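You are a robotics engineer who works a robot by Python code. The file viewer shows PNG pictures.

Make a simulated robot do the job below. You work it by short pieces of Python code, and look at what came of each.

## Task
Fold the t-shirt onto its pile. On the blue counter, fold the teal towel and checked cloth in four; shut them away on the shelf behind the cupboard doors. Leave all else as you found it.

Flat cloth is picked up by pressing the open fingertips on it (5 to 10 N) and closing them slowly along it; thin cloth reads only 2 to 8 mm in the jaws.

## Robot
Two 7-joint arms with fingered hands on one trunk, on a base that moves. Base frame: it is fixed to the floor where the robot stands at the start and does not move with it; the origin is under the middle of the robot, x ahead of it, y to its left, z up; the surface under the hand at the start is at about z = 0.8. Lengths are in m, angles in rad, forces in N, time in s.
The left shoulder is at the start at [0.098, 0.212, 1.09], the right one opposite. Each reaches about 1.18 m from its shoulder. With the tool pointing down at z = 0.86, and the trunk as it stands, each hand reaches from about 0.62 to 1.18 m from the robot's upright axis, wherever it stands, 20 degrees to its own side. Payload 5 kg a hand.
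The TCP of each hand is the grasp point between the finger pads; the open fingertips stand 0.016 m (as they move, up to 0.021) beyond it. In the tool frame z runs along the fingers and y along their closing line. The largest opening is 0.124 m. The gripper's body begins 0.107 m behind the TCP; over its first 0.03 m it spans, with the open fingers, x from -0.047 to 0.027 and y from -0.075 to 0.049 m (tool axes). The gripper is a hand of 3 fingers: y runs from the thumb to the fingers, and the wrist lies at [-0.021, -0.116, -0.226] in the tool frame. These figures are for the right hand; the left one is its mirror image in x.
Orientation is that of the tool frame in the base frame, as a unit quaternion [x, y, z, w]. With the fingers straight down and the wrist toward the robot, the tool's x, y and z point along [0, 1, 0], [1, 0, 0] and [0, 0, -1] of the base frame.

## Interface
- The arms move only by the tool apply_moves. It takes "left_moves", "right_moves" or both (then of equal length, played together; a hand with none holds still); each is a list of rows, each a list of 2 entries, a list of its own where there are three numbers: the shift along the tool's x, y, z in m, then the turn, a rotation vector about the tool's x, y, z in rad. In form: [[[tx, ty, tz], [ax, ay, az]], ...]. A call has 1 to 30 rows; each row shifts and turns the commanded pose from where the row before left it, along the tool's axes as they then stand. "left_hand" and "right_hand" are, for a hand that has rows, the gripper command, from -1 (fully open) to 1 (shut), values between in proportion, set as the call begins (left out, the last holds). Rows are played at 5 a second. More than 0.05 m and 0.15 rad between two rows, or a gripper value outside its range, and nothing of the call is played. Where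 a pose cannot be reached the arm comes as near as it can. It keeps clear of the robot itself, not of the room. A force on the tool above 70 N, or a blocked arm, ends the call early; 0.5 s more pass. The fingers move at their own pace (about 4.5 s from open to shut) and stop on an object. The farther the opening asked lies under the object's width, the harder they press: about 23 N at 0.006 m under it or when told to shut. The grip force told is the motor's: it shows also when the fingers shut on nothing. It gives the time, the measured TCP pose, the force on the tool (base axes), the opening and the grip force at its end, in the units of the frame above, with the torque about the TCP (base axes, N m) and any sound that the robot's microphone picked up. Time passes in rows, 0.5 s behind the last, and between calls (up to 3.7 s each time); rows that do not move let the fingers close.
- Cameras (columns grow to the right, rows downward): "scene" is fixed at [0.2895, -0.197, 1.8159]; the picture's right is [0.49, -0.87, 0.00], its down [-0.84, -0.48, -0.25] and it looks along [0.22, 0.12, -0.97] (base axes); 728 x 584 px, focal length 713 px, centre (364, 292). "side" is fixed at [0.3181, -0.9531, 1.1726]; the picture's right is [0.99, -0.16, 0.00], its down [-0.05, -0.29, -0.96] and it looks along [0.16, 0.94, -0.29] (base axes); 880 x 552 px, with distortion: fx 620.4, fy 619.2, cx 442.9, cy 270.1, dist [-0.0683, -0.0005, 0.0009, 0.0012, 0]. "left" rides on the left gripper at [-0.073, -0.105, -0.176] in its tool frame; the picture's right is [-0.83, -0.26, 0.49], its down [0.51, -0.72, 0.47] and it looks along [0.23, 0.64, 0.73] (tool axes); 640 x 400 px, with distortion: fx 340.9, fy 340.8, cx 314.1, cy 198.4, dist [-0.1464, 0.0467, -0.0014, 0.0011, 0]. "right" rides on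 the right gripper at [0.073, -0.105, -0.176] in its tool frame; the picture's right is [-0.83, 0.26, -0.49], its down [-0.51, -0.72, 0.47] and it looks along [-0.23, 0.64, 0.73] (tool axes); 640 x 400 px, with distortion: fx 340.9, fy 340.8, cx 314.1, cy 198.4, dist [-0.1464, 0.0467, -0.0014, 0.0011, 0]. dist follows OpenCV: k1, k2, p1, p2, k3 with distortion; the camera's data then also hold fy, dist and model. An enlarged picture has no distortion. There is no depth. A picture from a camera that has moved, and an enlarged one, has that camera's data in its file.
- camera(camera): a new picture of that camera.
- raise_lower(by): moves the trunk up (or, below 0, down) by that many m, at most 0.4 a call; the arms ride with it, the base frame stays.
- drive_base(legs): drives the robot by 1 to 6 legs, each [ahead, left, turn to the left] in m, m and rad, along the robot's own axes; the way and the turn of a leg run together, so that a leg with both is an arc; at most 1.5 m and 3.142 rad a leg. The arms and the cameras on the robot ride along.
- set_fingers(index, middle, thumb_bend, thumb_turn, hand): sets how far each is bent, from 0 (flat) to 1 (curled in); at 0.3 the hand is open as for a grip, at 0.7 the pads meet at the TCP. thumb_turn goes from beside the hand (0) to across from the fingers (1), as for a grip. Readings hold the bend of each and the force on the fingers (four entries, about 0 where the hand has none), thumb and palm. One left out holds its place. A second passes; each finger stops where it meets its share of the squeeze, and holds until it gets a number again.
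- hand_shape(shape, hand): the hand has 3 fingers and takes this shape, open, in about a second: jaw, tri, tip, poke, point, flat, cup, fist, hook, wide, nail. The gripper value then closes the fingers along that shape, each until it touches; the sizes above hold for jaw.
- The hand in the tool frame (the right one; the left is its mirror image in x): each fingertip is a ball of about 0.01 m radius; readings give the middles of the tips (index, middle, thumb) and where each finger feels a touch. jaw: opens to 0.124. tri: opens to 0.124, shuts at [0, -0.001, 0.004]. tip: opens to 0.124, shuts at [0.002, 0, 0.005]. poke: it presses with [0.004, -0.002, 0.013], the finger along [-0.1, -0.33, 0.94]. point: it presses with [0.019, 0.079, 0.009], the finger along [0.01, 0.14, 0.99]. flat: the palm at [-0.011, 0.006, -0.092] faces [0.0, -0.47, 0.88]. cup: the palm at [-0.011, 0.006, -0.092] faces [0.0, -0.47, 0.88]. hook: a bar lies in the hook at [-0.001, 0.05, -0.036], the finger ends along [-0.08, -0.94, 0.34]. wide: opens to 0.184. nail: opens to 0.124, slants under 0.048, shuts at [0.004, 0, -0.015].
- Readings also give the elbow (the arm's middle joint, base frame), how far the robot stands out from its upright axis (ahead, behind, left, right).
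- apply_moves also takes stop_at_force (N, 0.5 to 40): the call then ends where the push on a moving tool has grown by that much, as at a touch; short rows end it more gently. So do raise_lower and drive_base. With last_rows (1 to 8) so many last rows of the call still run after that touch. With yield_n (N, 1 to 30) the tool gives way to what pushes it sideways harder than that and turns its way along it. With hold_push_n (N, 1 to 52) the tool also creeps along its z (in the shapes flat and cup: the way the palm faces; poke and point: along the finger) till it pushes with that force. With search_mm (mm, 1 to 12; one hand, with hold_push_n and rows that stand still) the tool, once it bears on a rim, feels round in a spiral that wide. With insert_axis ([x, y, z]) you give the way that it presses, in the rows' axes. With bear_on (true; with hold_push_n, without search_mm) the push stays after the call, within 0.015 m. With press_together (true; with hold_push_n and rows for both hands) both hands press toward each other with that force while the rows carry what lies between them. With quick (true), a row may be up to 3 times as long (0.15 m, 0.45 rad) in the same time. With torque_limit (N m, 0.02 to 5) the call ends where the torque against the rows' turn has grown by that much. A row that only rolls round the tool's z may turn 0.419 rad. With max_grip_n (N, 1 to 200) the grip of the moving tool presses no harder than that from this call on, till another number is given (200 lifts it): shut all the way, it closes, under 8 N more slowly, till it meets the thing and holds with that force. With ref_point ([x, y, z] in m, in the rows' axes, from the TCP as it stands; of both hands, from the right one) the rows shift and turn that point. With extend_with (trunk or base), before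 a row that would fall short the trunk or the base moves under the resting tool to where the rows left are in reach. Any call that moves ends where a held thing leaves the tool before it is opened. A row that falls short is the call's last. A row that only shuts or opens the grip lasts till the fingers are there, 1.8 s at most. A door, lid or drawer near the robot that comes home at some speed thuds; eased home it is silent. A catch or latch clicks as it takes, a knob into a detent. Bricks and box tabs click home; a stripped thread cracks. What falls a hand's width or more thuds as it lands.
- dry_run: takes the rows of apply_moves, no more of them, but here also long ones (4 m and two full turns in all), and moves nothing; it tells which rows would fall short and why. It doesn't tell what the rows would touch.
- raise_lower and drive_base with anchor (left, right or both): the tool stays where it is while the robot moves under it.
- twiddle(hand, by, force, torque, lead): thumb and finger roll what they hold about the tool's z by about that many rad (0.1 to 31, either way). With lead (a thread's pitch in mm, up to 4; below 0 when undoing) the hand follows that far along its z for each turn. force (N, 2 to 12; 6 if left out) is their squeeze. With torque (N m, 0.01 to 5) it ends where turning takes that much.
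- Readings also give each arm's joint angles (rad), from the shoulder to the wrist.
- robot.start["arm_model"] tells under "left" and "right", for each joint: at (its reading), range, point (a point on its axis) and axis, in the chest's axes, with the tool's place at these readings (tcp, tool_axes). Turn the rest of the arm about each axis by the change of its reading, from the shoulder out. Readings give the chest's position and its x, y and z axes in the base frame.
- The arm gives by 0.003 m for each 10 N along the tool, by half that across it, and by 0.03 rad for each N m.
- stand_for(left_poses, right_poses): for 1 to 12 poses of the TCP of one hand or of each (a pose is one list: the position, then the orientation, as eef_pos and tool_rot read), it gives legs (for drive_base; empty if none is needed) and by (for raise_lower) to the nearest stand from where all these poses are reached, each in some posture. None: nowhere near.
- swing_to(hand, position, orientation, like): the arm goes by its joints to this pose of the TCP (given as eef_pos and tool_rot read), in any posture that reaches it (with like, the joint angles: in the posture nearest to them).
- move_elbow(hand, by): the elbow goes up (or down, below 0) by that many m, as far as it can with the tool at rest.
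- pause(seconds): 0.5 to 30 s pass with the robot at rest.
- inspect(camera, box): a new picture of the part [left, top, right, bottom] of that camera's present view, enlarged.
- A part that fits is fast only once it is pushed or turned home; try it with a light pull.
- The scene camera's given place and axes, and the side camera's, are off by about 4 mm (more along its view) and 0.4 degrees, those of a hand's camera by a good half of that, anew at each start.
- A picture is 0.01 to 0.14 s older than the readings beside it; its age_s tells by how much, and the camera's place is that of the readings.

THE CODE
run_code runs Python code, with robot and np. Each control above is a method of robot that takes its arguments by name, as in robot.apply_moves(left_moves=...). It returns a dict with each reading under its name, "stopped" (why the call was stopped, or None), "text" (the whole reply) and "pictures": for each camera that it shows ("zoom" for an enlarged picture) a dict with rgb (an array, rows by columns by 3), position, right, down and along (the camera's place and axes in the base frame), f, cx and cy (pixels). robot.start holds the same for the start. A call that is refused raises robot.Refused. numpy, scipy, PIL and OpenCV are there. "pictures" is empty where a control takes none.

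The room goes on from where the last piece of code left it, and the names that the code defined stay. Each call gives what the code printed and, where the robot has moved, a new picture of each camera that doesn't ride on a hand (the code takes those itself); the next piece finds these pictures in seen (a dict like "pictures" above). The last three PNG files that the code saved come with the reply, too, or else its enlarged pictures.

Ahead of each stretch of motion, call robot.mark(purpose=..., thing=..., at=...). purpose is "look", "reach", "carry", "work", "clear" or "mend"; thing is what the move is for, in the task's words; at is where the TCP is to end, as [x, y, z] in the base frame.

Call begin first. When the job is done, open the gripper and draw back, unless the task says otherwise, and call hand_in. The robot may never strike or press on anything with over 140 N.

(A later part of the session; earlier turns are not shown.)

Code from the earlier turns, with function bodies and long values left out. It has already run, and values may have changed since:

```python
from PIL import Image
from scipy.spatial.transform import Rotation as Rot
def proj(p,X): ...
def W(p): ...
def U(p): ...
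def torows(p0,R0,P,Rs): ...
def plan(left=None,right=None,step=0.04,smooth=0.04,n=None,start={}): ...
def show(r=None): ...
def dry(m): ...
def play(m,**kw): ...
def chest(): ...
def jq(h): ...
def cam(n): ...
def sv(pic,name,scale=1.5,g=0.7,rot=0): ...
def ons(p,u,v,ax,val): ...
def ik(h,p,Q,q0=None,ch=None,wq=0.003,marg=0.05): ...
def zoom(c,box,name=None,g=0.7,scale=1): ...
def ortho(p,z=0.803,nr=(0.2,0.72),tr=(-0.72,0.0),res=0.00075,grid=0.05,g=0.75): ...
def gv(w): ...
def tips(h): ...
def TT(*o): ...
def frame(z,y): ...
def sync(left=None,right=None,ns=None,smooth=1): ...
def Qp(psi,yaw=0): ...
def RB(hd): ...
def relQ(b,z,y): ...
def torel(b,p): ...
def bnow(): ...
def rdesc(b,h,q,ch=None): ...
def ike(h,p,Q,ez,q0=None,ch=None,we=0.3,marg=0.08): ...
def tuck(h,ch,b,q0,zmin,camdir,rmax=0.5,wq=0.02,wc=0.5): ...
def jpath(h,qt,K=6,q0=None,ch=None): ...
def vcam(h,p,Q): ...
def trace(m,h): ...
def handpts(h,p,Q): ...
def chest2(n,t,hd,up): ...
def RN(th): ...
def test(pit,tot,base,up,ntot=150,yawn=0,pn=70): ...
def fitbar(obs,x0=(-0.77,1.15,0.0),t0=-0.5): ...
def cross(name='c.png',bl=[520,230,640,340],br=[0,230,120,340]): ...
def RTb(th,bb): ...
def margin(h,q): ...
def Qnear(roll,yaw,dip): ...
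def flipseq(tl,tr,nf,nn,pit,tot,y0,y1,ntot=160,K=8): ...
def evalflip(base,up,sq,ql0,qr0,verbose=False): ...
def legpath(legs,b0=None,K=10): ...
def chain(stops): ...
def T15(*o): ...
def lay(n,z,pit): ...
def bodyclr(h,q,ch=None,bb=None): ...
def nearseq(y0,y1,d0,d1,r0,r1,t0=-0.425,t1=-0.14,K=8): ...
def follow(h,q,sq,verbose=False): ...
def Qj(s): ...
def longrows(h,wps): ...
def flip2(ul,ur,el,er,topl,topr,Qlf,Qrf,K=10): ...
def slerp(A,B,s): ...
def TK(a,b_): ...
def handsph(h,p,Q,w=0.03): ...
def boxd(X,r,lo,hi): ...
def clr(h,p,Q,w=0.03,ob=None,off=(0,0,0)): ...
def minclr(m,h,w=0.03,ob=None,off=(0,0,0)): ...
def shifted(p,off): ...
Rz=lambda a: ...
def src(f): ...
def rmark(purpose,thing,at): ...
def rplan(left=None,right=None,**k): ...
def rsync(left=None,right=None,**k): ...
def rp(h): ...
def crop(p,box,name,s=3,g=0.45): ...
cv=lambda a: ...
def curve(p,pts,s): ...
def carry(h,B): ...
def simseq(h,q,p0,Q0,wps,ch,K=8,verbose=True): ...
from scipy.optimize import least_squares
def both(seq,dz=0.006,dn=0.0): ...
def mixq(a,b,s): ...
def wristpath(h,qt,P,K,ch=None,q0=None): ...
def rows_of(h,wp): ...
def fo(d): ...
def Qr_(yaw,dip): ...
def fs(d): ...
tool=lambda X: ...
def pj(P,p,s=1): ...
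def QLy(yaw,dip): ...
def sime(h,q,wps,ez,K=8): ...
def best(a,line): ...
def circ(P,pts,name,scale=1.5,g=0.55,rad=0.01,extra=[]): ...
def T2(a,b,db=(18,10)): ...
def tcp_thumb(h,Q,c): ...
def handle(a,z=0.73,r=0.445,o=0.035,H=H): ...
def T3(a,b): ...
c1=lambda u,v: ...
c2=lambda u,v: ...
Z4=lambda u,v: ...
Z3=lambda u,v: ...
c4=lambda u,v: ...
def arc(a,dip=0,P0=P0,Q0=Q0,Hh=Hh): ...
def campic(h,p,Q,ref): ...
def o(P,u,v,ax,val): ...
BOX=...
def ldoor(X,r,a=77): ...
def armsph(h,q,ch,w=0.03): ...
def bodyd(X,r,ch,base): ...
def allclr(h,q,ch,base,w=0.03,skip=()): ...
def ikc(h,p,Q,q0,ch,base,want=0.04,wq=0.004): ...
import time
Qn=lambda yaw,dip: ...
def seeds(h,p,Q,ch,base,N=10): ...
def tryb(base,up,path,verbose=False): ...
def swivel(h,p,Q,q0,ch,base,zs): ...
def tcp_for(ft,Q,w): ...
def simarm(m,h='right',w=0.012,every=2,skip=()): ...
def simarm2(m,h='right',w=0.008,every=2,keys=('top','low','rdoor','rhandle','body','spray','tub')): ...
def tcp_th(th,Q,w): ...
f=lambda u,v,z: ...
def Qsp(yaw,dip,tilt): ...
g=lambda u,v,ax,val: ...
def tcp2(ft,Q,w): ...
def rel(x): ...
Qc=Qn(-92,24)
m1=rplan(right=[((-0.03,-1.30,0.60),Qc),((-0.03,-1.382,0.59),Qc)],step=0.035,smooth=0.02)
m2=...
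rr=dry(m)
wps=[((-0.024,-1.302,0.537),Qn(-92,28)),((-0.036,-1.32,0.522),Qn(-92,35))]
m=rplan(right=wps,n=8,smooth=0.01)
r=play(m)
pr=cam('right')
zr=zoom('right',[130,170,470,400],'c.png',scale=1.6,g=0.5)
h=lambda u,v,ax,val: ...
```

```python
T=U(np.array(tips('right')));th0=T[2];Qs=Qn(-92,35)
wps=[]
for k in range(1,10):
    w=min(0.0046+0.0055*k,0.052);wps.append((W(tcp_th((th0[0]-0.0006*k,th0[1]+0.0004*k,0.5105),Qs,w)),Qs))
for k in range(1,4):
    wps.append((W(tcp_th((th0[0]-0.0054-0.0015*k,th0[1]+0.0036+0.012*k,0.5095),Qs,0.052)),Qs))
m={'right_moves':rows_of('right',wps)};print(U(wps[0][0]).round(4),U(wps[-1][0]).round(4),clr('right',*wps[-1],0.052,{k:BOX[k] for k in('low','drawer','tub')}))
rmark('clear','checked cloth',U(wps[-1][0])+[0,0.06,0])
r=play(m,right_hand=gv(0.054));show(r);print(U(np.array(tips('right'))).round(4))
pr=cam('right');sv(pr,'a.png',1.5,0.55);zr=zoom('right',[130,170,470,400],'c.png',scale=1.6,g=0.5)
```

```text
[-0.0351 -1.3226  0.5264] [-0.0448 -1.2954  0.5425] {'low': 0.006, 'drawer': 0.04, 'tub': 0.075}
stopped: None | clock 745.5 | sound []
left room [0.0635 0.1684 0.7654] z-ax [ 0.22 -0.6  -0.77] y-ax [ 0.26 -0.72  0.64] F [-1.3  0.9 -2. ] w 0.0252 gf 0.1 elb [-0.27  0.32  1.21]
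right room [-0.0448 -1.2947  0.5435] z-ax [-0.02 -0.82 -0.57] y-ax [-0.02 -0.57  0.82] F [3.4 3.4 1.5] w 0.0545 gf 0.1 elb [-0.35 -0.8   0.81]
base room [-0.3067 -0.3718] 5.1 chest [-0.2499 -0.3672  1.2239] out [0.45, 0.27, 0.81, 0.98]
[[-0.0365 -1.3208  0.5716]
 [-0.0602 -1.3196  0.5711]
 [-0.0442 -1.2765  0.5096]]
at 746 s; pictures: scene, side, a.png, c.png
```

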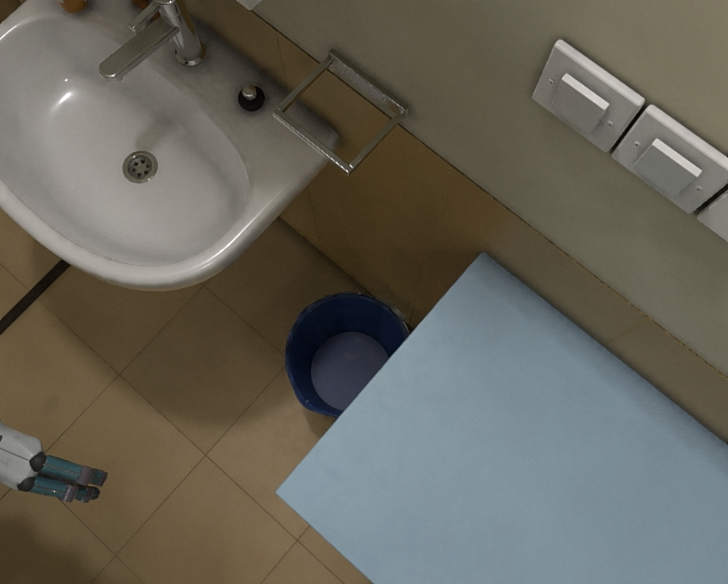

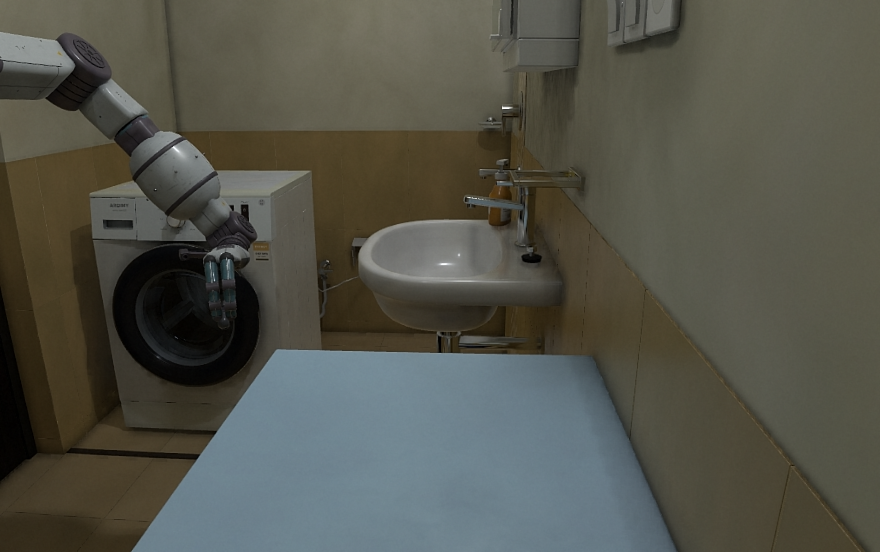

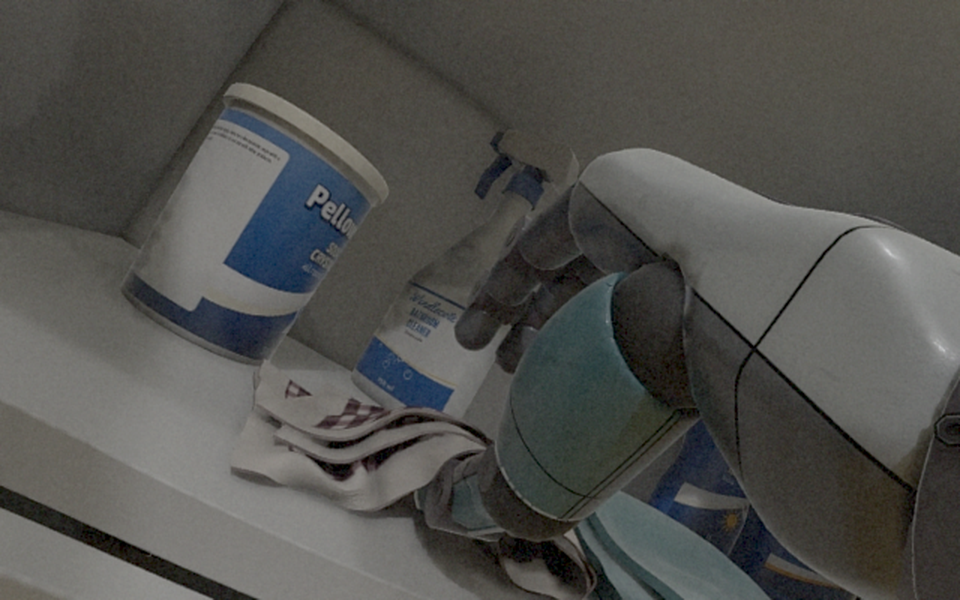

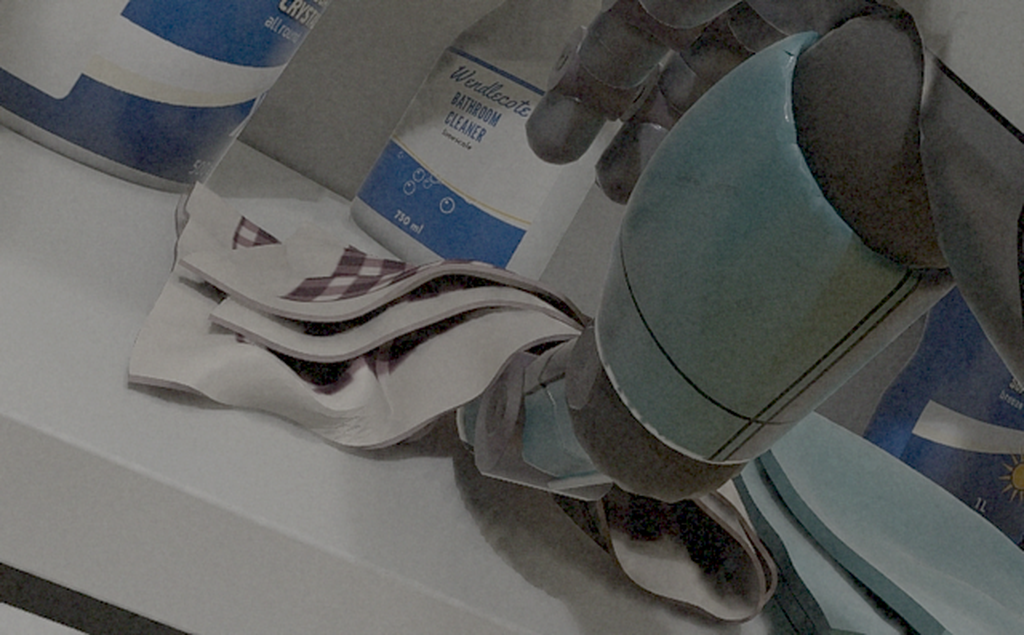

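```python
p=rp('right')
wps=[(p+[-0.002,0.05,0.0],Qn(-92,35)),((-0.045,-1.185,0.585),Qn(-92,42)),((-0.035,-1.125,0.72),Qsp(-92,58,6))]
m=rplan(right=wps,step=0.03,smooth=0.02);simarm2(m,w=0.054,every=2,keys=('top','low','rdoor','body','ldoor','drawer'))
cp=campic('right',W(np.array(wps[-1][0])),wps[-1][1],pr);print((proj(cp,W(np.array([(0.04,-1.24,0.5),(0.04,-1.38,0.5),(-0.11,-1.38,0.5),(-0.11,-1.24,0.5)])))[0]*1.5).round(0).tolist())
rmark('clear','checked cloth',wps[-1][0])
r=play(m);show(r)
pr=cam('right');sv(pr,'a.png',1.5,0.55);zr=zoom('right',[100,190,380,400],'c.png',scale=1.6,g=0.5);zl=zoom('left',[460,75,560,140],'b.png',g=0.5,scale=1.5)
```

```text
1 [-0.046 -1.258  0.544] [ 0.05  0.36  0.53  1.27 -1.28 -1.1   2.13] e0.000 low 0.007 drawer 0.031 elb [-0.36 -0.78  0.81]
3 [-0.046 -1.209  0.568] [-0.02  0.29  0.55  1.5  -1.18 -1.12  1.96] e0.000 low 0.038 drawer 0.053 elb [-0.4  -0.75  0.81]
5 [-0.043 -1.174  0.61 ] [-0.08  0.25  0.59  1.72 -1.   -1.16  1.74] e0.000  elb [-0.43 -0.74  0.82]
7 [-0.039 -1.151  0.661] [-0.11  0.26  0.63  1.91 -0.8  -1.27  1.51] e0.000  elb [-0.44 -0.74  0.82]
9 [-0.036 -1.13   0.709] [-0.11  0.27  0.67  2.05 -0.65 -1.4   1.33] e0.000 top 0.047 elb [-0.44 -0.75  0.83]
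10 [-0.035 -1.125  0.72 ] [-0.11  0.28  0.68  2.09 -0.61 -1.44  1.29] e0.000 top 0.048 elb [-0.44 -0.75  0.83]
[[186.0, 461.0], [240.0, 362.0], [369.0, 433.0], [360.0, 542.0]]
stopped: None | clock 748.2 | sound []
left room [0.0636 0.1682 0.7654] z-ax [ 0.22 -0.6  -0.77] y-ax [ 0.26 -0.72  0.64] F [-1.4  0.6 -2.1] w 0.0252 gf 0.1 elb [-0.27  0.32  1.21]
right room [-0.0329 -1.1264  0.7194] z-ax [-0.13 -0.52 -0.84] y-ax [-0.03 -0.85  0.53] F [2.2 2.3 1.1] w 0.0542 gf 0.1 elb [-0.43 -0.74  0.82]
base room [-0.3067 -0.3718] 5.1 chest [-0.2495 -0.3676  1.2243] out [0.45, 0.27, 0.81, 0.83]
at 748 s; pictures: scene, side, a.png, c.png, b.png
```

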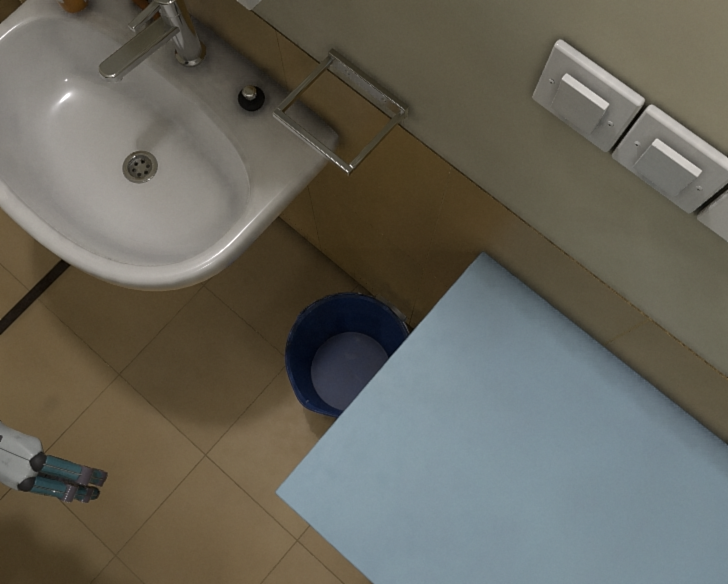

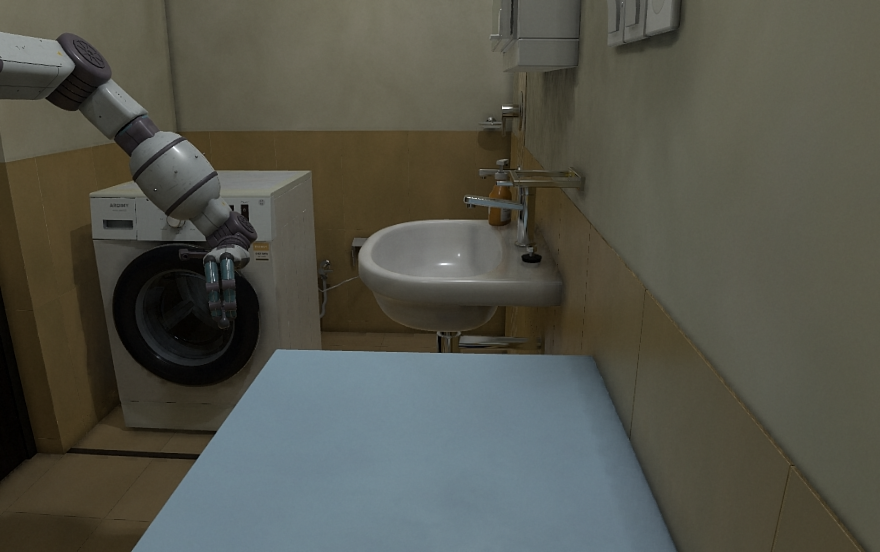

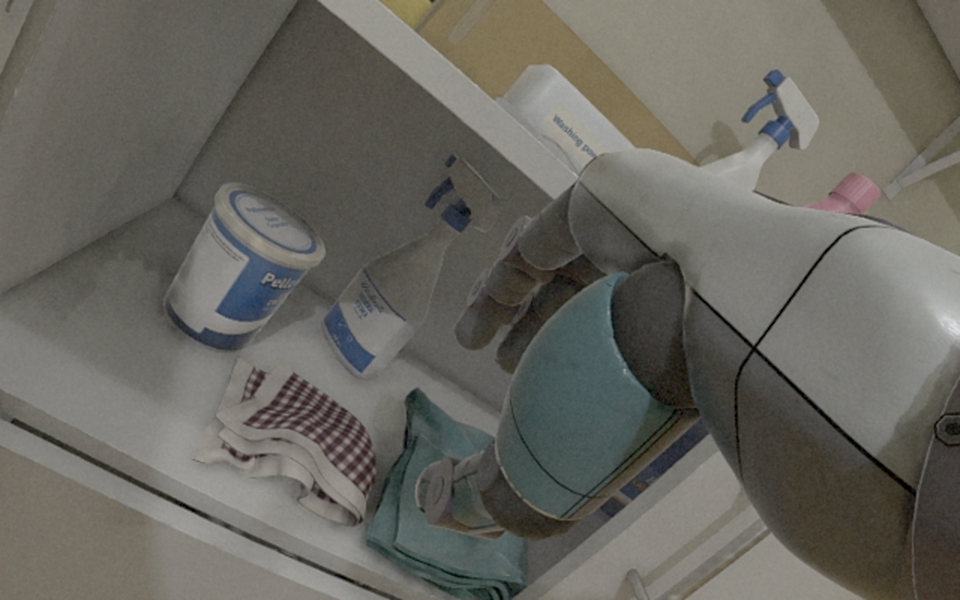

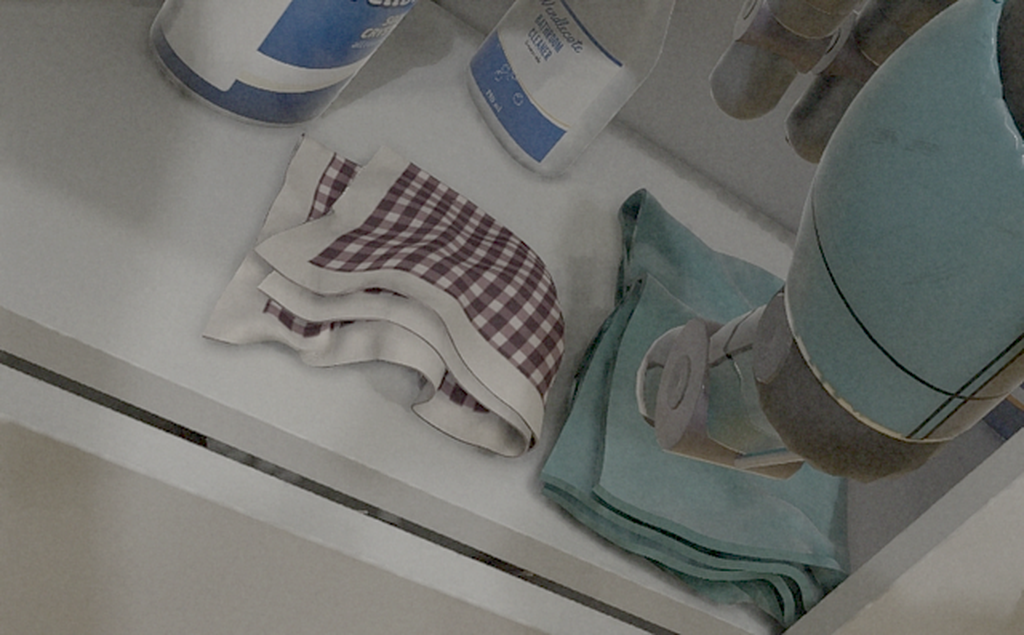

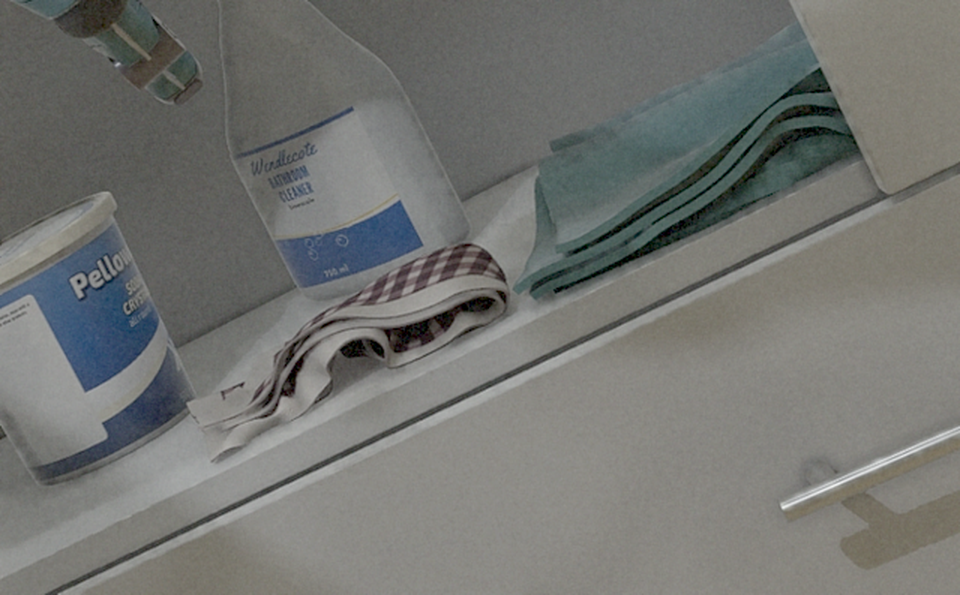

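```python
Image.fromarray(ortho(zr,z=0.503,nr=(-0.35,0.15),tr=(-1.55,-1.18),res=0.0005,g=0.5)).rotate(90,expand=True).save('a.png')
h=lambda u,v,ax,val:ons(zr,u/1.6,v/1.6,ax,val).round(3)
print('edge',h(0,308,2,0.493),h(700,615,2,0.493))
for nm,uv,z in[('L3 near',(203,336),0.496),('L2 near',(258,288),0.503),('L1 near',(255,248),0.508),('far-left low',(304,134),0.505),('far-left top',(380,146),0.51),('roll near',(515,456),0.497),('roll far',(540,255),0.512),('roll right',(565,340),0.512),('towel nearL',(541,485),0.499),('towel near',(790,625),0.497)]:print(nm,h(*uv,2,z))
print('arch',TT((zr,390/1.6,362/1.6),(zl,352/1.5,340/1.5)),'top',TT((zr,400/1.6,270/1.6),(zl,335/1.5,315/1.5)))
```

```text
edge [ 0.096 -1.226  0.493] [-0.208 -1.219  0.493]
L3 near [ 0.035 -1.247  0.496]
L2 near [ 0.026 -1.273  0.503]
L1 near [ 0.035 -1.287  0.508]
far-left low [ 0.042 -1.375  0.505]
far-left top [ 0.006 -1.39   0.51 ]
roll near [-0.104 -1.254  0.497]
roll far [-0.095 -1.37   0.512]
roll right [-0.115 -1.318  0.512]
towel nearL [-0.117 -1.244  0.499]
towel near [-0.261 -1.229  0.497]
arch (array([-0.037 , -1.2641,  0.5065]), [0.0024, 0.0024]) top (array([-0.0312, -1.3149,  0.5105]), [0.0061, 0.0061])
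at 748 s; pictures: a.png
```

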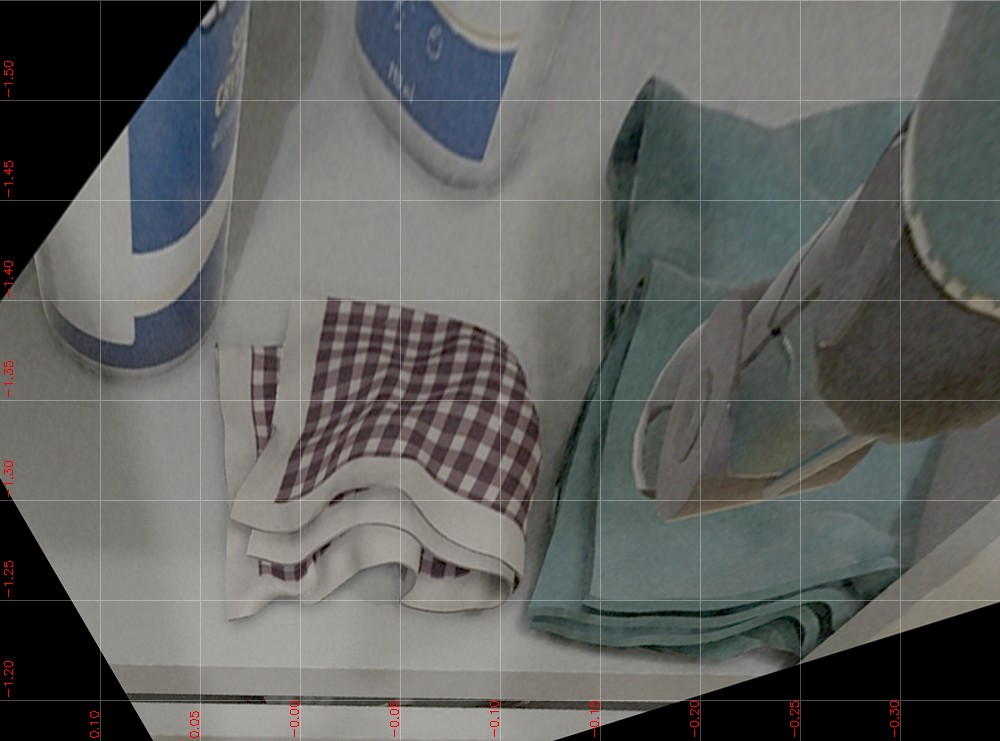

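```python
HH=np.array([0.232,-1.208])
def dpose(a,gap=0.0,z=0.772,r=0.37,tilt=32,lag=0.15):
    s,c=np.sin(np.radians(a)),np.cos(np.radians(a));Q=Qsp(-a-lag*(77-a),88,tilt)
    ft=np.r_[HH+r*np.array([-c,s])+(0.009+0.0105+gap)*np.array([s,c]),z]
    return ft-U(Q.apply([-0.016,0.014,0.005])),Q
def simdoor(m,angs=None,w=0.008,every=2):
    q=jq('right');ch=chest();b=bnow()
    for i,(p,Q) in enumerate(trace(m,'right')):
        q,e=ik('right',p,Q,q,ch);D,a,A,pts=allclr('right',q,ch,b,w);X,rr_,*_=armsph('right',q,ch,w)
        dd=ldoor(X,rr_,77 if angs is None else angs[i]);D['ldoor']=dd;D['arm-door']=dd[-11:]
        if i%every==every-1 or i==len(m['right_moves'])-1:print(i,U(p).round(3),q.round(2),'e%.3f'%e,' '.join('%s %.3f'%(k,D[k].min()) for k in D if D[k].min()<0.06),'elb',U(pts[3]).round(2),'wr',U(pts[5]).round(2))
    return q
P77,Q77=dpose(77,0.018)
wA=[((0.0,-1.05,0.82),Qsp(-88,68,12)),((0.09,-0.92,0.875),Qsp(-82,80,22)),(P77+[0.0,0,0.088],Q77),(P77,Q77)]
mA=rplan(right=wA,step=0.035,smooth=0.025);q=simdoor(mA)
angs=np.linspace(77,2,22);st=trace(mA,'right')[-1]
W2=[(W(dpose(a)[0]),dpose(a)[1]) for a in angs]
mB={'right_moves':mA['right_moves']+torows(st[0],st[1],np.array([w_[0] for w_ in W2]),[w_[1] for w_ in W2])}
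print('---');q=simdoor(mB,[77]*len(mA['right_moves'])+list(angs),every=3)
```

```text
1 [-0.022 -1.101  0.753] [-0.06  0.28  0.7   2.17 -0.56 -1.54  1.15] e0.000 ldoor 0.056 arm-door 0.056 elb [-0.42 -0.75  0.82] wr [-0.01 -0.89  0.9 ]
3 [-0.005 -1.062  0.805] [-0.01  0.33  0.7   2.3  -0.48 -1.74  0.99] e0.000  elb [-0.39 -0.77  0.81] wr [ 0.01 -0.86  0.96]
5 [ 0.026 -1.012  0.836] [ 0.11  0.39  0.63  2.36 -0.48 -1.96  0.85] e0.000  elb [-0.34 -0.79  0.8 ] wr [ 0.05 -0.83  1.01]
7 [ 0.062 -0.96   0.858] [ 0.43  0.17  0.61  2.37 -0.77 -1.96  0.42] e0.000 body 0.053 elb [-0.21 -0.68  0.75] wr [ 0.1  -0.79  1.04]
9 [ 0.102 -0.909  0.872] [ 0.63  0.04  0.55  2.34 -1.   -1.96  0.19] e0.000 ldoor 0.058 body 0.039 elb [-0.12 -0.61  0.74] wr [ 0.15 -0.75  1.07]
11 [ 0.151 -0.865  0.864] [ 0.74 -0.04  0.47  2.23 -1.15 -1.96  0.13] e0.000 ldoor 0.031 body 0.052 elb [-0.07 -0.56  0.76] wr [ 0.21 -0.72  1.06]
13 [ 0.196 -0.824  0.844] [ 0.81 -0.1   0.42  2.1  -1.23 -1.96  0.13] e0.000 ldoor 0.029 elb [-0.05 -0.53  0.77] wr [ 0.27 -0.68  1.04]
15 [ 0.198 -0.822  0.782] [ 0.74 -0.14  0.44  2.03 -1.18 -1.88  0.26] e0.000 counter 0.049 ldoor 0.013 body 0.037 elb [-0.08 -0.51  0.76] wr [ 0.27 -0.68  0.98]
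16 [ 0.198 -0.822  0.767] [ 0.73 -0.14  0.44  2.02 -1.17 -1.86  0.29] e0.000 counter 0.039 ldoor 0.013 body 0.030 elb [-0.08 -0.51  0.76] wr [ 0.27 -0.68  0.97]
---
2 [-0.013 -1.081  0.779] [-0.04  0.3   0.7   2.24 -0.51 -1.64  1.06] e0.000  elb [-0.41 -0.76  0.82] wr [ 0.   -0.88  0.93]
5 [ 0.026 -1.012  0.836] [ 0.11  0.39  0.63  2.36 -0.48 -1.96  0.85] e0.000  elb [-0.34 -0.79  0.8 ] wr [ 0.05 -0.83  1.01]
8 [ 0.08  -0.934  0.869] [ 0.55  0.1   0.59  2.37 -0.9  -1.96  0.28] e0.000 body 0.039 elb [-0.16 -0.64  0.74] wr [ 0.12 -0.77  1.06]
11 [ 0.151 -0.865  0.864] [ 0.74 -0.04  0.47  2.23 -1.15 -1.96  0.13] e0.000 ldoor 0.031 body 0.052 elb [-0.07 -0.56  0.76] wr [ 0.21 -0.72  1.06]
14 [ 0.198 -0.822  0.811] [ 0.77 -0.12  0.43  2.06 -1.2  -1.92  0.2 ] e0.000 counter 0.057 ldoor 0.013 body 0.051 elb [-0.06 -0.52  0.76] wr [ 0.27 -0.68  1.01]
17 [ 0.18  -0.826  0.767] [ 0.7  -0.15  0.45  2.05 -1.16 -1.86  0.28] e0.000 counter 0.039 ldoor -0.005 body 0.018 elb [-0.1  -0.51  0.75] wr [ 0.25 -0.68  0.97]
20 [ 0.111 -0.842  0.767] [ 0.52 -0.16  0.47  2.25 -1.01 -1.78  0.15] e0.000 counter 0.040 ldoor -0.007 body -0.048 elb [-0.18 -0.52  0.74] wr [ 0.16 -0.69  0.97]
23 [ 0.046 -0.872  0.767] [ 0.34 -0.14  0.55  2.4  -0.79 -1.68  0.05] e0.000 ldoor -0.008 body -0.096 elb [-0.27 -0.53  0.74] wr [ 0.07 -0.71  0.97]
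26 [-0.013 -0.912  0.767] [ 0.17 -0.1   0.68  2.46 -0.52 -1.56 -0.01] e0.011 ldoor -0.009 body -0.092 elb [-0.35 -0.56  0.75] wr [-0.01 -0.76  0.96]
29 [-0.063 -0.963  0.767] [-0.05 -0.02  0.84  2.46 -0.17 -1.4  -0.04] e0.015 ldoor -0.011 body -0.027 elb [-0.44 -0.61  0.79] wr [-0.08 -0.82  0.96]
32 [-0.103 -1.022  0.767] [-0.24  0.03  0.99  2.43  0.15 -1.2  -0.12] e0.000 ldoor -0.011 body 0.055 elb [-0.52 -0.65  0.85] wr [-0.15 -0.87  0.97]
35 [-0.131 -1.087  0.767] [-0.4   0.11  1.09  2.29  0.44 -0.98 -0.25] e0.000 ldoor -0.011 elb [-0.57 -0.69  0.91] wr [-0.21 -0.95  0.97]
38 [-0.147 -1.157  0.767] [-0.56  0.24  1.13  2.11  0.75 -0.76 -0.44] e0.000 top 0.033 ldoor -0.011 elb [-0.59 -0.76  0.98] wr [-0.24 -1.03  0.97]
at 748 s; pictures: none, as the robot has not moved
```

```python
def ldoor2(X,r,a):
    d=np.array([-np.cos(np.radians(a)),np.sin(np.radians(a))]);nn=np.array([d[1],-d[0]])
    Y=np.c_[(X[:,:2]-HH)@d,(X[:,:2]-HH)@nn,X[:,2]]
    return np.minimum(boxd(Y,r,[0,-0.009,0.475],[0.472,0.009,0.812]),boxd(Y,r,[0.417,0.009,0.60],[0.433,0.05,0.772]))
BOX['counter']=([0.222,-0.692,0.775],[0.69,-0.058,0.803]);BOX['pshelf']=([0.44,-0.93,0.79],[0.69,-0.68,1.02])
TIP=np.array([-0.004,0.004,0.006])   # middle of the shut fingertips
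def ftpt(a,gap,z,r):
    s,c=np.sin(np.radians(a)),np.cos(np.radians(a));return np.r_[HH+r*np.array([-c,s])+(0.009+gap)*np.array([s,c]),z]
def solve_traj(targets,q0,ch,b,Qinit=None,iters=25):
    "targets: (point, door angle, contact?)"
    N=len(targets)
    def res1(q,tg):
        P,a,con=tg;X,rr_,p,Qm,pts=armsph('right',q,ch,0.008);ft=U(p+Qm@TIP);out=[8*(ft-P)]
        dd=ldoor2(X,rr_,a);want=np.r_[[0,0,0.006,0.015,0.02,0.025]*2,0,0.008,0.02,0.025,[0.035]*4,[0.05]*11] if con else np.r_[[0.008]*2,[0.012]*18,[0.05]*11]
        pen=[np.maximum(want-dd,0)[2:6].sum()+np.maximum(want-dd,0)[8:12].sum()+np.maximum(want-dd,0)[13:].sum()]
        for k in('counter','pshelf','top','items','rhandle'):pen.append(np.maximum(0.04-boxd(X[12:],rr_[12:],*BOX[k]),0)[3:].sum())
        pen.append(np.maximum(0.05-bodyd(X[-10:-1],rr_[-10:-1],ch,b),0).sum())
        out+=[3*np.array(pen),0.6*np.maximum(0.3-margin('right',q),0),[0.6*max(0.5+q[5],0)]]
        return np.concatenate(out)
    def f(x):
        Qs=x.reshape(N,7);prev=np.r_[[q0],Qs[:-1]];return np.r_[np.concatenate([res1(q,t) for q,t in zip(Qs,targets)]),0.12*(Qs-prev).ravel()]
    x0=(np.tile(q0,(N,1)) if Qinit is None else Qinit).ravel()
    m1=len(res1(q0,targets[0]));import scipy.sparse as sp
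    S=sp.vstack([sp.kron(sp.eye(N),np.ones((m1,7))),sp.eye(7*N)+sp.eye(7*N,k=-7)])
    s=least_squares(f,x0,jac_sparsity=S,max_nfev=iters*4);return s.x.reshape(N,7),s.cost
ch=chest();b=bnow();q0=jq('right')
for rr0 in(0.36,0.28):
    tg=[(np.array([0.0,-1.08,0.82]),77,0),(np.array([0.1,-0.99,0.865]),77,0),(ftpt(77,0.04,0.86,rr0),77,0),(ftpt(77,0.035,0.775,rr0),77,0)]+[(ftpt(a,0.019,0.775,rr0),a,1) for a in(77,62,47,32,16,0)]
    t0=time.time();Qs,c=solve_traj(tg,q0,ch,b);print('r',rr0,'cost',round(c,4),round(time.time()-t0,1))
    for q,t in zip(Qs,tg):
        X,rr_,p,Qm,pts=armsph('right',q,ch,0.008);print(q.round(2),'err %.3f'%np.linalg.norm(U(p+Qm@TIP)-t[0]),'z',U(Qm[:,2]).round(2),'y',U(Qm[:,1]).round(2),'door %.3f'%ldoor2(X,rr_,t[1]).min(),int(ldoor2(X,rr_,t[1]).argmin()),'elb',U(pts[3]).round(2),'wr',U(pts[5]).round(2))
    globals()['QS%d'%int(rr0*100)]=Qs
```

```text
r 0.36 cost 0.0185 1.9
[ 0.1   0.23  0.63  2.23 -0.89 -1.65  1.05] err 0.000 z [-0.22 -0.6  -0.77] y [-0.09 -0.77  0.63] door 0.048 20 elb [-0.35 -0.72  0.78] wr [ 0.05 -0.85  0.92]
[ 0.25  0.28  0.33  2.23 -1.16 -1.71  0.78] err 0.000 z [-0.28 -0.72 -0.64] y [ 0.18 -0.69  0.7 ] door 0.052 15 elb [-0.28 -0.73  0.76] wr [ 0.13 -0.74  0.93]
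[ 0.37  0.26 -0.    2.25 -1.19 -1.71  0.53] err 0.001 z [-0.16 -0.76 -0.63] y [ 0.53 -0.6   0.6 ] door 0.042 12 elb [-0.23 -0.7   0.75] wr [ 0.16 -0.6   0.94]
[ 0.23  0.38 -0.01  2.25 -0.85 -1.62  0.32] err 0.003 z [-0.17 -0.77 -0.61] y [ 0.87 -0.41  0.28] door 0.003 15 elb [-0.28 -0.76  0.78] wr [ 0.12 -0.63  0.9 ]
[ 0.35  0.21  0.15  2.25 -0.85 -1.77  0.61] err 0.004 z [-0.2  -0.48 -0.85] y [ 0.49 -0.8   0.34] door 0.005 6 elb [-0.24 -0.68  0.75] wr [ 0.15 -0.65  0.94]
[ 0.15  0.23  0.09  2.27 -1.12 -1.76  0.63] err 0.003 z [-0.32 -0.68 -0.66] y [ 0.51 -0.71  0.48] door 0.003 6 elb [-0.33 -0.7   0.77] wr [ 0.09 -0.64  0.88]
[-0.02  0.22  0.16  2.23 -1.3  -1.72  0.71] err 0.001 z [-0.43 -0.77 -0.47] y [ 0.49 -0.64  0.59] door 0.003 6 elb [-0.4  -0.7   0.79] wr [ 0.04 -0.67  0.82]
[-0.13  0.25  0.28  2.16 -1.31 -1.71  0.79] err 0.000 z [-0.53 -0.77 -0.35] y [ 0.47 -0.61  0.64] door 0.004 6 elb [-0.45 -0.73  0.82] wr [-0.   -0.74  0.79]
[-0.2   0.31  0.41  2.02 -1.29 -1.66  0.85] err 0.000 z [-0.6  -0.77 -0.22] y [ 0.5  -0.57  0.65] door 0.004 0 elb [-0.47 -0.76  0.85] wr [-0.04 -0.83  0.76]
[-0.23  0.41  0.51  1.85 -1.23 -1.57  0.89] err 0.001 z [-0.63 -0.77 -0.11] y [ 0.55 -0.54  0.63] door 0.000 0 elb [-0.46 -0.8   0.87] wr [-0.06 -0.93  0.74]
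r 0.28 cost 0.0111 0.9
[ 0.07  0.23  0.61  2.23 -0.93 -1.62  1.22] err 0.000 z [-0.14 -0.66 -0.74] y [-0.17 -0.72  0.67] door 0.049 20 elb [-0.37 -0.72  0.78] wr [ 0.04 -0.84  0.91]
[ 0.24  0.24  0.35  2.25 -1.18 -1.7   1.13] err 0.001 z [-0.08 -0.74 -0.67] y [-0.11 -0.66  0.74] door 0.053 15 elb [-0.29 -0.71  0.76] wr [ 0.12 -0.74  0.93]
[ 0.37  0.26  0.21  2.23 -1.02 -1.63  1.06] err 0.000 z [ 0.12 -0.64 -0.76] y [ 0.07 -0.75  0.65] door 0.049 12 elb [-0.23 -0.71  0.75] wr [ 0.16 -0.69  0.96]
[ 0.29  0.27  0.28  2.2  -0.72 -1.58  0.98] err 0.001 z [ 0.07 -0.46 -0.89] y [ 0.28 -0.84  0.46] door 0.013 8 elb [-0.26 -0.72  0.76] wr [ 0.15 -0.72  0.93]
[ 0.32  0.29  0.32  2.22 -0.61 -1.66  0.87] err 0.006 z [-0.   -0.38 -0.92] y [ 0.32 -0.88  0.36] door 0.003 6 elb [-0.25 -0.73  0.76] wr [ 0.15 -0.74  0.95]
[ 0.09  0.22  0.3   2.27 -0.91 -1.46  0.85] err 0.003 z [-0.05 -0.65 -0.76] y [ 0.43 -0.7   0.57] door -0.001 6 elb [-0.36 -0.7   0.78] wr [ 0.07 -0.72  0.89]
[ 0.02  0.22  0.34  2.23 -1.06 -1.5   0.91] err 0.000 z [-0.2  -0.73 -0.65] y [ 0.37 -0.67  0.64] door -0.002 6 elb [-0.39 -0.71  0.79] wr [ 0.05 -0.74  0.86]
[-0.06  0.24  0.42  2.19 -1.07 -1.5   0.97] err 0.000 z [-0.28 -0.76 -0.59] y [ 0.34 -0.65  0.68] door -0.000 6 elb [-0.42 -0.73  0.81] wr [ 0.02 -0.78  0.84]
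[-0.11  0.3   0.51  2.09 -1.06 -1.48  1.01] err 0.000 z [-0.36 -0.77 -0.52] y [ 0.33 -0.63  0.7 ] door 0.002 6 elb [-0.43 -0.75  0.83] wr [-0.   -0.85  0.82]
[-0.12  0.37  0.59  1.95 -1.03 -1.43  1.04] err 0.000 z [-0.42 -0.79 -0.46] y [ 0.35 -0.6   0.72] door 0.002 0 elb [-0.43 -0.79  0.84] wr [-0.01 -0.92  0.8 ]
at 748 s; pictures: none, as the robot has not moved
```

```python
from scipy.spatial.transform import Slerp
def fr(z,y):
    z=np.array(z,float);z/=np.linalg.norm(z);return frame(z,y)
KA=[0,25,50,77];KQ=[fr((-0.33,-0.78,-0.53),(0.3,-0.62,0.72)),fr((-0.31,-0.72,-0.62),(0.33,-0.68,0.65)),fr((-0.26,-0.61,-0.75),(0.33,-0.77,0.54)),fr((-0.15,-0.45,-0.88),(0.28,-0.87,0.4))]
SL=Slerp(KA,Rot.from_quat([k.as_quat() for k in KQ]));R0=0.29;ZC=0.775
def dp(a,gap=0.0,z=ZC):
    "TCP pose with the nearest fingertip gap off the door's face"
    Q=SL([np.clip(a,0,77)])[0];nn=np.array([np.sin(np.radians(a)),np.cos(np.radians(a)),0])
    Tt=U(Q.apply([[0.0085,0.014,0.005],[-0.016,0.014,0.005],[0,-0.015,0.004]]));k=np.argmin(Tt@nn)
    return ftpt(a,0.0105+gap,z,R0)-Tt[k],Q
P77,Q77=dp(77,0.018)
wA=[((0.0,-1.085,0.815),fr((-0.14,-0.6,-0.79),(0.03,-0.8,0.6))),((0.10,-0.99,0.872),fr((-0.1,-0.64,-0.76),(0.12,-0.76,0.63))),(P77+[0.0,0.0,0.08],fr((-0.08,-0.56,-0.82),(0.24,-0.81,0.53))),(P77,Q77)]
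mA=rplan(right=wA,step=0.03,smooth=0.022)
def simdoor(m,angs,w=0.008,every=2):
    q=jq('right');ch=chest();b=bnow()
    for i,(p,Q) in enumerate(trace(m,'right')):
        q,e=ik('right',p,Q,q,ch);D,a,A,pts=allclr('right',q,ch,b,w,skip=());X,rr_,*_=armsph('right',q,ch,w);D.pop('ldoor')
        dd=ldoor2(X,rr_,angs[i])
        if i%every==every-1 or i==len(m['right_moves'])-1:print(i,U(p).round(3),q.round(2),'e%.3f'%e,'door %.3f(%d) hand %.3f arm %.3f'%(dd.min(),dd.argmin(),dd[14:20].min(),dd[-11:].min()),' '.join('%s %.3f'%(k,D[k].min()) for k in D if D[k].min()<0.05),'elb',U(pts[3]).round(2))
    return q
simdoor(mA,[77]*40,w=0.02,every=1)
s=np.linspace(0,1,19)[1:];angs=80.5-(80.5-5)*(s*s*(3-2*s)*0.7+0.3*s);st=trace(mA,'right')[-1]
W2=[(W(dp(a)[0]),dp(a)[1]) for a in angs]
mB={'right_moves':mA['right_moves']+torows(st[0],st[1],np.array([w_[0] for w_ in W2]),[w_[1] for w_ in W2])}
print('---');simdoor(mB,[77]*len(mA['right_moves'])+list(np.minimum(angs,77)),every=3)
```

```text
0 [-0.029 -1.121  0.731] [-0.08  0.26  0.69  2.1  -0.63 -1.44  1.24] e0.000 door 0.063(20) hand 0.112 arm 0.063  elb [-0.43 -0.74  0.82]
1 [-0.022 -1.112  0.752] [-0.07  0.27  0.68  2.15 -0.65 -1.48  1.21] e0.000 door 0.056(20) hand 0.109 arm 0.056  elb [-0.43 -0.75  0.82]
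2 [-0.013 -1.101  0.777] [-0.07  0.28  0.67  2.19 -0.67 -1.52  1.18] e0.000 door 0.054(20) hand 0.109 arm 0.054  elb [-0.42 -0.75  0.82]
3 [-0.004 -1.09   0.802] [-0.06  0.3   0.65  2.24 -0.69 -1.56  1.14] e0.000 door 0.057(20) hand 0.111 arm 0.057  elb [-0.42 -0.76  0.82]
4 [ 0.011 -1.075  0.821] [-0.04  0.32  0.62  2.27 -0.72 -1.6   1.1 ] e0.000 door 0.059(20) hand 0.109 arm 0.059  elb [-0.4  -0.76  0.82]
5 [ 0.03  -1.057  0.832] [-0.    0.33  0.58  2.3  -0.75 -1.64  1.07] e0.000 door 0.059(20) hand 0.103 arm 0.059  elb [-0.39 -0.77  0.81]
6 [ 0.049 -1.038  0.843] [ 0.04  0.35  0.53  2.31 -0.78 -1.68  1.04] e0.000 door 0.065(20) hand 0.100 arm 0.065  elb [-0.37 -0.77  0.81]
7 [ 0.068 -1.02   0.854] [ 0.08  0.36  0.48  2.33 -0.81 -1.72  1.01] e0.000 door 0.074(20) hand 0.088 arm 0.074  elb [-0.35 -0.78  0.8 ]
8 [ 0.088 -1.002  0.865] [ 0.12  0.38  0.42  2.34 -0.85 -1.75  0.97] e0.000 door 0.079(13) hand 0.079 arm 0.084  elb [-0.33 -0.78  0.8 ]
9 [ 0.109 -0.983  0.87 ] [ 0.17  0.39  0.37  2.34 -0.87 -1.78  0.94] e0.000 door 0.062(13) hand 0.066 arm 0.094  elb [-0.31 -0.78  0.79]
10 [ 0.131 -0.966  0.866] [ 0.23  0.39  0.32  2.32 -0.88 -1.8   0.91] e0.000 door 0.042(12) hand 0.053 arm 0.090  elb [-0.28 -0.78  0.78]
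11 [ 0.154 -0.948  0.862] [ 0.28  0.39  0.27  2.3  -0.89 -1.82  0.89] e0.000 door 0.026(12) hand 0.046 arm 0.075  elb [-0.26 -0.77  0.78]
12 [ 0.176 -0.93   0.857] [ 0.33  0.38  0.22  2.27 -0.89 -1.84  0.87] e0.000 door 0.020(12) hand 0.043 arm 0.063  elb [-0.24 -0.76  0.77]
13 [ 0.198 -0.913  0.853] [ 0.39  0.37  0.18  2.24 -0.9  -1.85  0.86] e0.000 door 0.025(12) hand 0.049 arm 0.055  elb [-0.22 -0.76  0.77]
14 [ 0.214 -0.9    0.836] [ 0.42  0.35  0.15  2.2  -0.88 -1.85  0.85] e0.000 door 0.032(12) hand 0.049 arm 0.045  elb [-0.2  -0.75  0.77]
15 [ 0.215 -0.9    0.807] [ 0.41  0.33  0.16  2.17 -0.84 -1.84  0.86] e0.000 door 0.018(6) hand 0.038 arm 0.033  elb [-0.21 -0.74  0.76]
16 [ 0.215 -0.9    0.783] [ 0.4   0.32  0.17  2.13 -0.81 -1.83  0.87] e0.000 door 0.018(6) hand 0.037 arm 0.022 counter 0.046 elb [-0.21 -0.73  0.76]
17 [ 0.215 -0.9    0.77 ] [ 0.4   0.31  0.18  2.11 -0.79 -1.82  0.88] e0.000 door 0.016(23) hand 0.037 arm 0.016 counter 0.037 elb [-0.21 -0.73  0.76]
---
2 [-0.013 -1.101  0.777] [-0.07  0.28  0.67  2.19 -0.67 -1.52  1.18] e0.000 door 0.054(20) hand 0.109 arm 0.054  elb [-0.42 -0.75  0.82]
5 [ 0.03  -1.057  0.832] [-0.    0.33  0.58  2.3  -0.75 -1.64  1.07] e0.000 door 0.059(20) hand 0.103 arm 0.059  elb [-0.39 -0.77  0.81]
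8 [ 0.088 -1.002  0.865] [ 0.12  0.38  0.42  2.34 -0.85 -1.75  0.97] e0.000 door 0.080(14) hand 0.080 arm 0.084  elb [-0.33 -0.78  0.8 ]
11 [ 0.154 -0.948  0.862] [ 0.28  0.39  0.27  2.3  -0.89 -1.82  0.89] e0.000 door 0.029(12) hand 0.048 arm 0.075  elb [-0.26 -0.77  0.78]
14 [ 0.214 -0.9    0.836] [ 0.42  0.35  0.15  2.2  -0.88 -1.85  0.85] e0.000 door 0.030(6) hand 0.050 arm 0.045  elb [-0.2  -0.75  0.77]
17 [ 0.215 -0.9    0.77 ] [ 0.4   0.31  0.18  2.11 -0.79 -1.82  0.88] e0.000 door 0.016(23) hand 0.037 arm 0.016 counter 0.037 elb [-0.21 -0.73  0.76]
20 [ 0.177 -0.908  0.769] [ 0.31  0.32  0.2   2.17 -0.8  -1.81  0.88] e0.000 door 0.000(6) hand 0.025 arm 0.018 counter 0.032 elb [-0.25 -0.74  0.76]
23 [ 0.112 -0.932  0.767] [ 0.16  0.34  0.23  2.23 -0.85 -1.79  0.89] e0.000 door 0.000(6) hand 0.041 arm 0.018 counter 0.036 elb [-0.32 -0.75  0.78]
26 [ 0.044 -0.982  0.764] [-0.02  0.36  0.31  2.24 -0.89 -1.72  0.96] e0.000 door 0.000(6) hand 0.057 arm 0.052  elb [-0.39 -0.77  0.81]
29 [-0.008 -1.049  0.762] [-0.15  0.38  0.41  2.18 -0.92 -1.63  1.06] e0.000 door 0.000(6) hand 0.066 arm 0.112  elb [-0.44 -0.79  0.85]
32 [-0.035 -1.113  0.761] [-0.21  0.41  0.49  2.09 -0.91 -1.54  1.14] e0.000 door 0.000(6) hand 0.068 arm 0.156  elb [-0.45 -0.8   0.87]
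35 [-0.044 -1.152  0.761] [-0.22  0.43  0.53  2.02 -0.91 -1.49  1.19] e0.000 door 0.000(6) hand 0.067 arm 0.181 top 0.042 elb [-0.45 -0.82  0.88]
at 748 s; pictures: none, as the robot has not moved
```

```python
def build(R0_,ZC_,k77,k50):
    global R0,SL,ZC
    R0=R0_;KQ2=KQ[:2]+[k50,k77];SL=Slerp(KA,Rot.from_quat([k.as_quat() for k in KQ2]))
    P77,Q77=dp(77,0.016,ZC_)
    wA=[((-0.002,-1.08,0.815),fr((-0.14,-0.6,-0.79),(0.03,-0.8,0.6))),((0.09,-0.96,0.878),fr((-0.12,-0.64,-0.76),(0.15,-0.76,0.63))),(P77+[0.0,0.0,0.082],mixq(Q77,fr((-0.1,-0.62,-0.78),(0.3,-0.78,0.55)),0.5)),(P77,Q77)]
    mA=rplan(right=wA,step=0.03,smooth=0.022)
    s=np.linspace(0,1,19)[1:];angs=80-(80-5)*(s*s*(3-2*s)*0.7+0.3*s);st=trace(mA,'right')[-1]
    W2=[(W(dp(a,0,ZC_)[0]),dp(a,0,ZC_)[1]) for a in angs]
    mB={'right_moves':mA['right_moves']+torows(st[0],st[1],np.array([w_[0] for w_ in W2]),[w_[1] for w_ in W2])}
    return mA,mB,[77]*len(mA['right_moves'])+list(np.minimum(angs,77))
mA,mB,AN=build(0.345,0.783,fr((-0.2,-0.48,-0.85),(0.35,-0.85,0.39)),fr((-0.3,-0.64,-0.71),(0.38,-0.76,0.53)))
simdoor(mB,AN,w=0.012,every=2);print(len(mA['right_moves']))
```

```text
1 [-0.022 -1.111  0.752] [-0.08  0.27  0.68  2.15 -0.65 -1.48  1.21] e0.000 door 0.057(20) hand 0.109 arm 0.057  elb [-0.43 -0.74  0.82]
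3 [-0.006 -1.086  0.801] [-0.06  0.29  0.65  2.25 -0.7  -1.56  1.14] e0.000 door 0.057(20) hand 0.111 arm 0.057  elb [-0.42 -0.75  0.82]
5 [ 0.022 -1.048  0.832] [-0.02  0.32  0.57  2.32 -0.76 -1.65  1.06] e0.000 door 0.060(20) hand 0.106 arm 0.060  elb [-0.4  -0.76  0.81]
7 [ 0.055 -1.006  0.854] [ 0.05  0.34  0.47  2.36 -0.83 -1.73  0.99] e0.000 door 0.073(20) hand 0.096 arm 0.073  elb [-0.36 -0.77  0.8 ]
9 [ 0.087 -0.964  0.874] [ 0.14  0.37  0.35  2.39 -0.91 -1.82  0.9 ] e0.000 door 0.080(13) hand 0.081 arm 0.092  elb [-0.32 -0.77  0.79]
11 [ 0.126 -0.922  0.871] [ 0.25  0.37  0.23  2.37 -0.94 -1.88  0.82] e0.000 door 0.046(12) hand 0.059 arm 0.097  elb [-0.27 -0.76  0.78]
13 [ 0.166 -0.881  0.864] [ 0.36  0.35  0.13  2.33 -0.96 -1.93  0.75] e0.000 door 0.030(12) hand 0.053 arm 0.081  elb [-0.23 -0.75  0.77]
15 [ 0.199 -0.847  0.842] [ 0.44  0.32  0.06  2.26 -0.95 -1.95  0.71] e0.000 door 0.031(12) hand 0.053 arm 0.067  elb [-0.2  -0.73  0.76]
17 [ 0.2   -0.846  0.789] [ 0.4   0.29  0.07  2.19 -0.9  -1.9   0.77] e0.000 door 0.016(6) hand 0.025 arm 0.052 counter 0.040 elb [-0.21 -0.72  0.76]
19 [ 0.192 -0.848  0.776] [ 0.38  0.28  0.08  2.19 -0.88 -1.89  0.79] e0.000 door 0.008(6) hand 0.012 arm 0.050 counter 0.029 elb [-0.22 -0.71  0.75]
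21 [ 0.157 -0.856  0.775] [ 0.3   0.29  0.09  2.24 -0.91 -1.89  0.8 ] e0.000 door 0.000(6) hand 0.010 arm 0.051 counter 0.020 elb [-0.26 -0.72  0.76]
23 [ 0.108 -0.873  0.774] [ 0.18  0.31  0.11  2.29 -0.95 -1.88  0.82] e0.000 door -0.000(6) hand 0.008 arm 0.054 counter 0.025 elb [-0.31 -0.73  0.77]
25 [ 0.053 -0.903  0.772] [ 0.04  0.33  0.16  2.32 -0.97 -1.84  0.86] e0.000 door -0.000(6) hand 0.015 arm 0.065  elb [-0.37 -0.75  0.8 ]
27 [ 0.001 -0.946  0.771] [-0.11  0.34  0.24  2.33 -0.97 -1.77  0.94] e0.000 door -0.001(6) hand 0.028 arm 0.090  elb [-0.43 -0.76  0.83]
29 [-0.041 -0.998  0.77 ] [-0.23  0.34  0.35  2.3  -0.95 -1.69  1.05] e0.000 door -0.001(6) hand 0.043 arm 0.124  elb [-0.47 -0.77  0.86]
31 [-0.071 -1.052  0.77 ] [-0.31  0.35  0.45  2.24 -0.92 -1.61  1.14] e0.000 door -0.001(6) hand 0.056 arm 0.151  elb [-0.5  -0.78  0.89]
33 [-0.089 -1.101  0.769] [-0.34  0.37  0.52  2.17 -0.9  -1.54  1.2 ] e0.000 door -0.001(6) hand 0.067 arm 0.171  elb [-0.51 -0.79  0.9 ]
35 [-0.097 -1.136  0.769] [-0.35  0.39  0.56  2.11 -0.89 -1.5   1.24] e0.000 door -0.001(6) hand 0.068 arm 0.185  elb [-0.5  -0.8   0.91]
36 [-0.098 -1.147  0.769] [-0.36  0.4   0.57  2.09 -0.89 -1.49  1.25] e0.000 door -0.001(6) hand 0.068 arm 0.189 top 0.045 elb [-0.5  -0.81  0.91]
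19
at 748 s; pictures: none, as the robot has not moved
```

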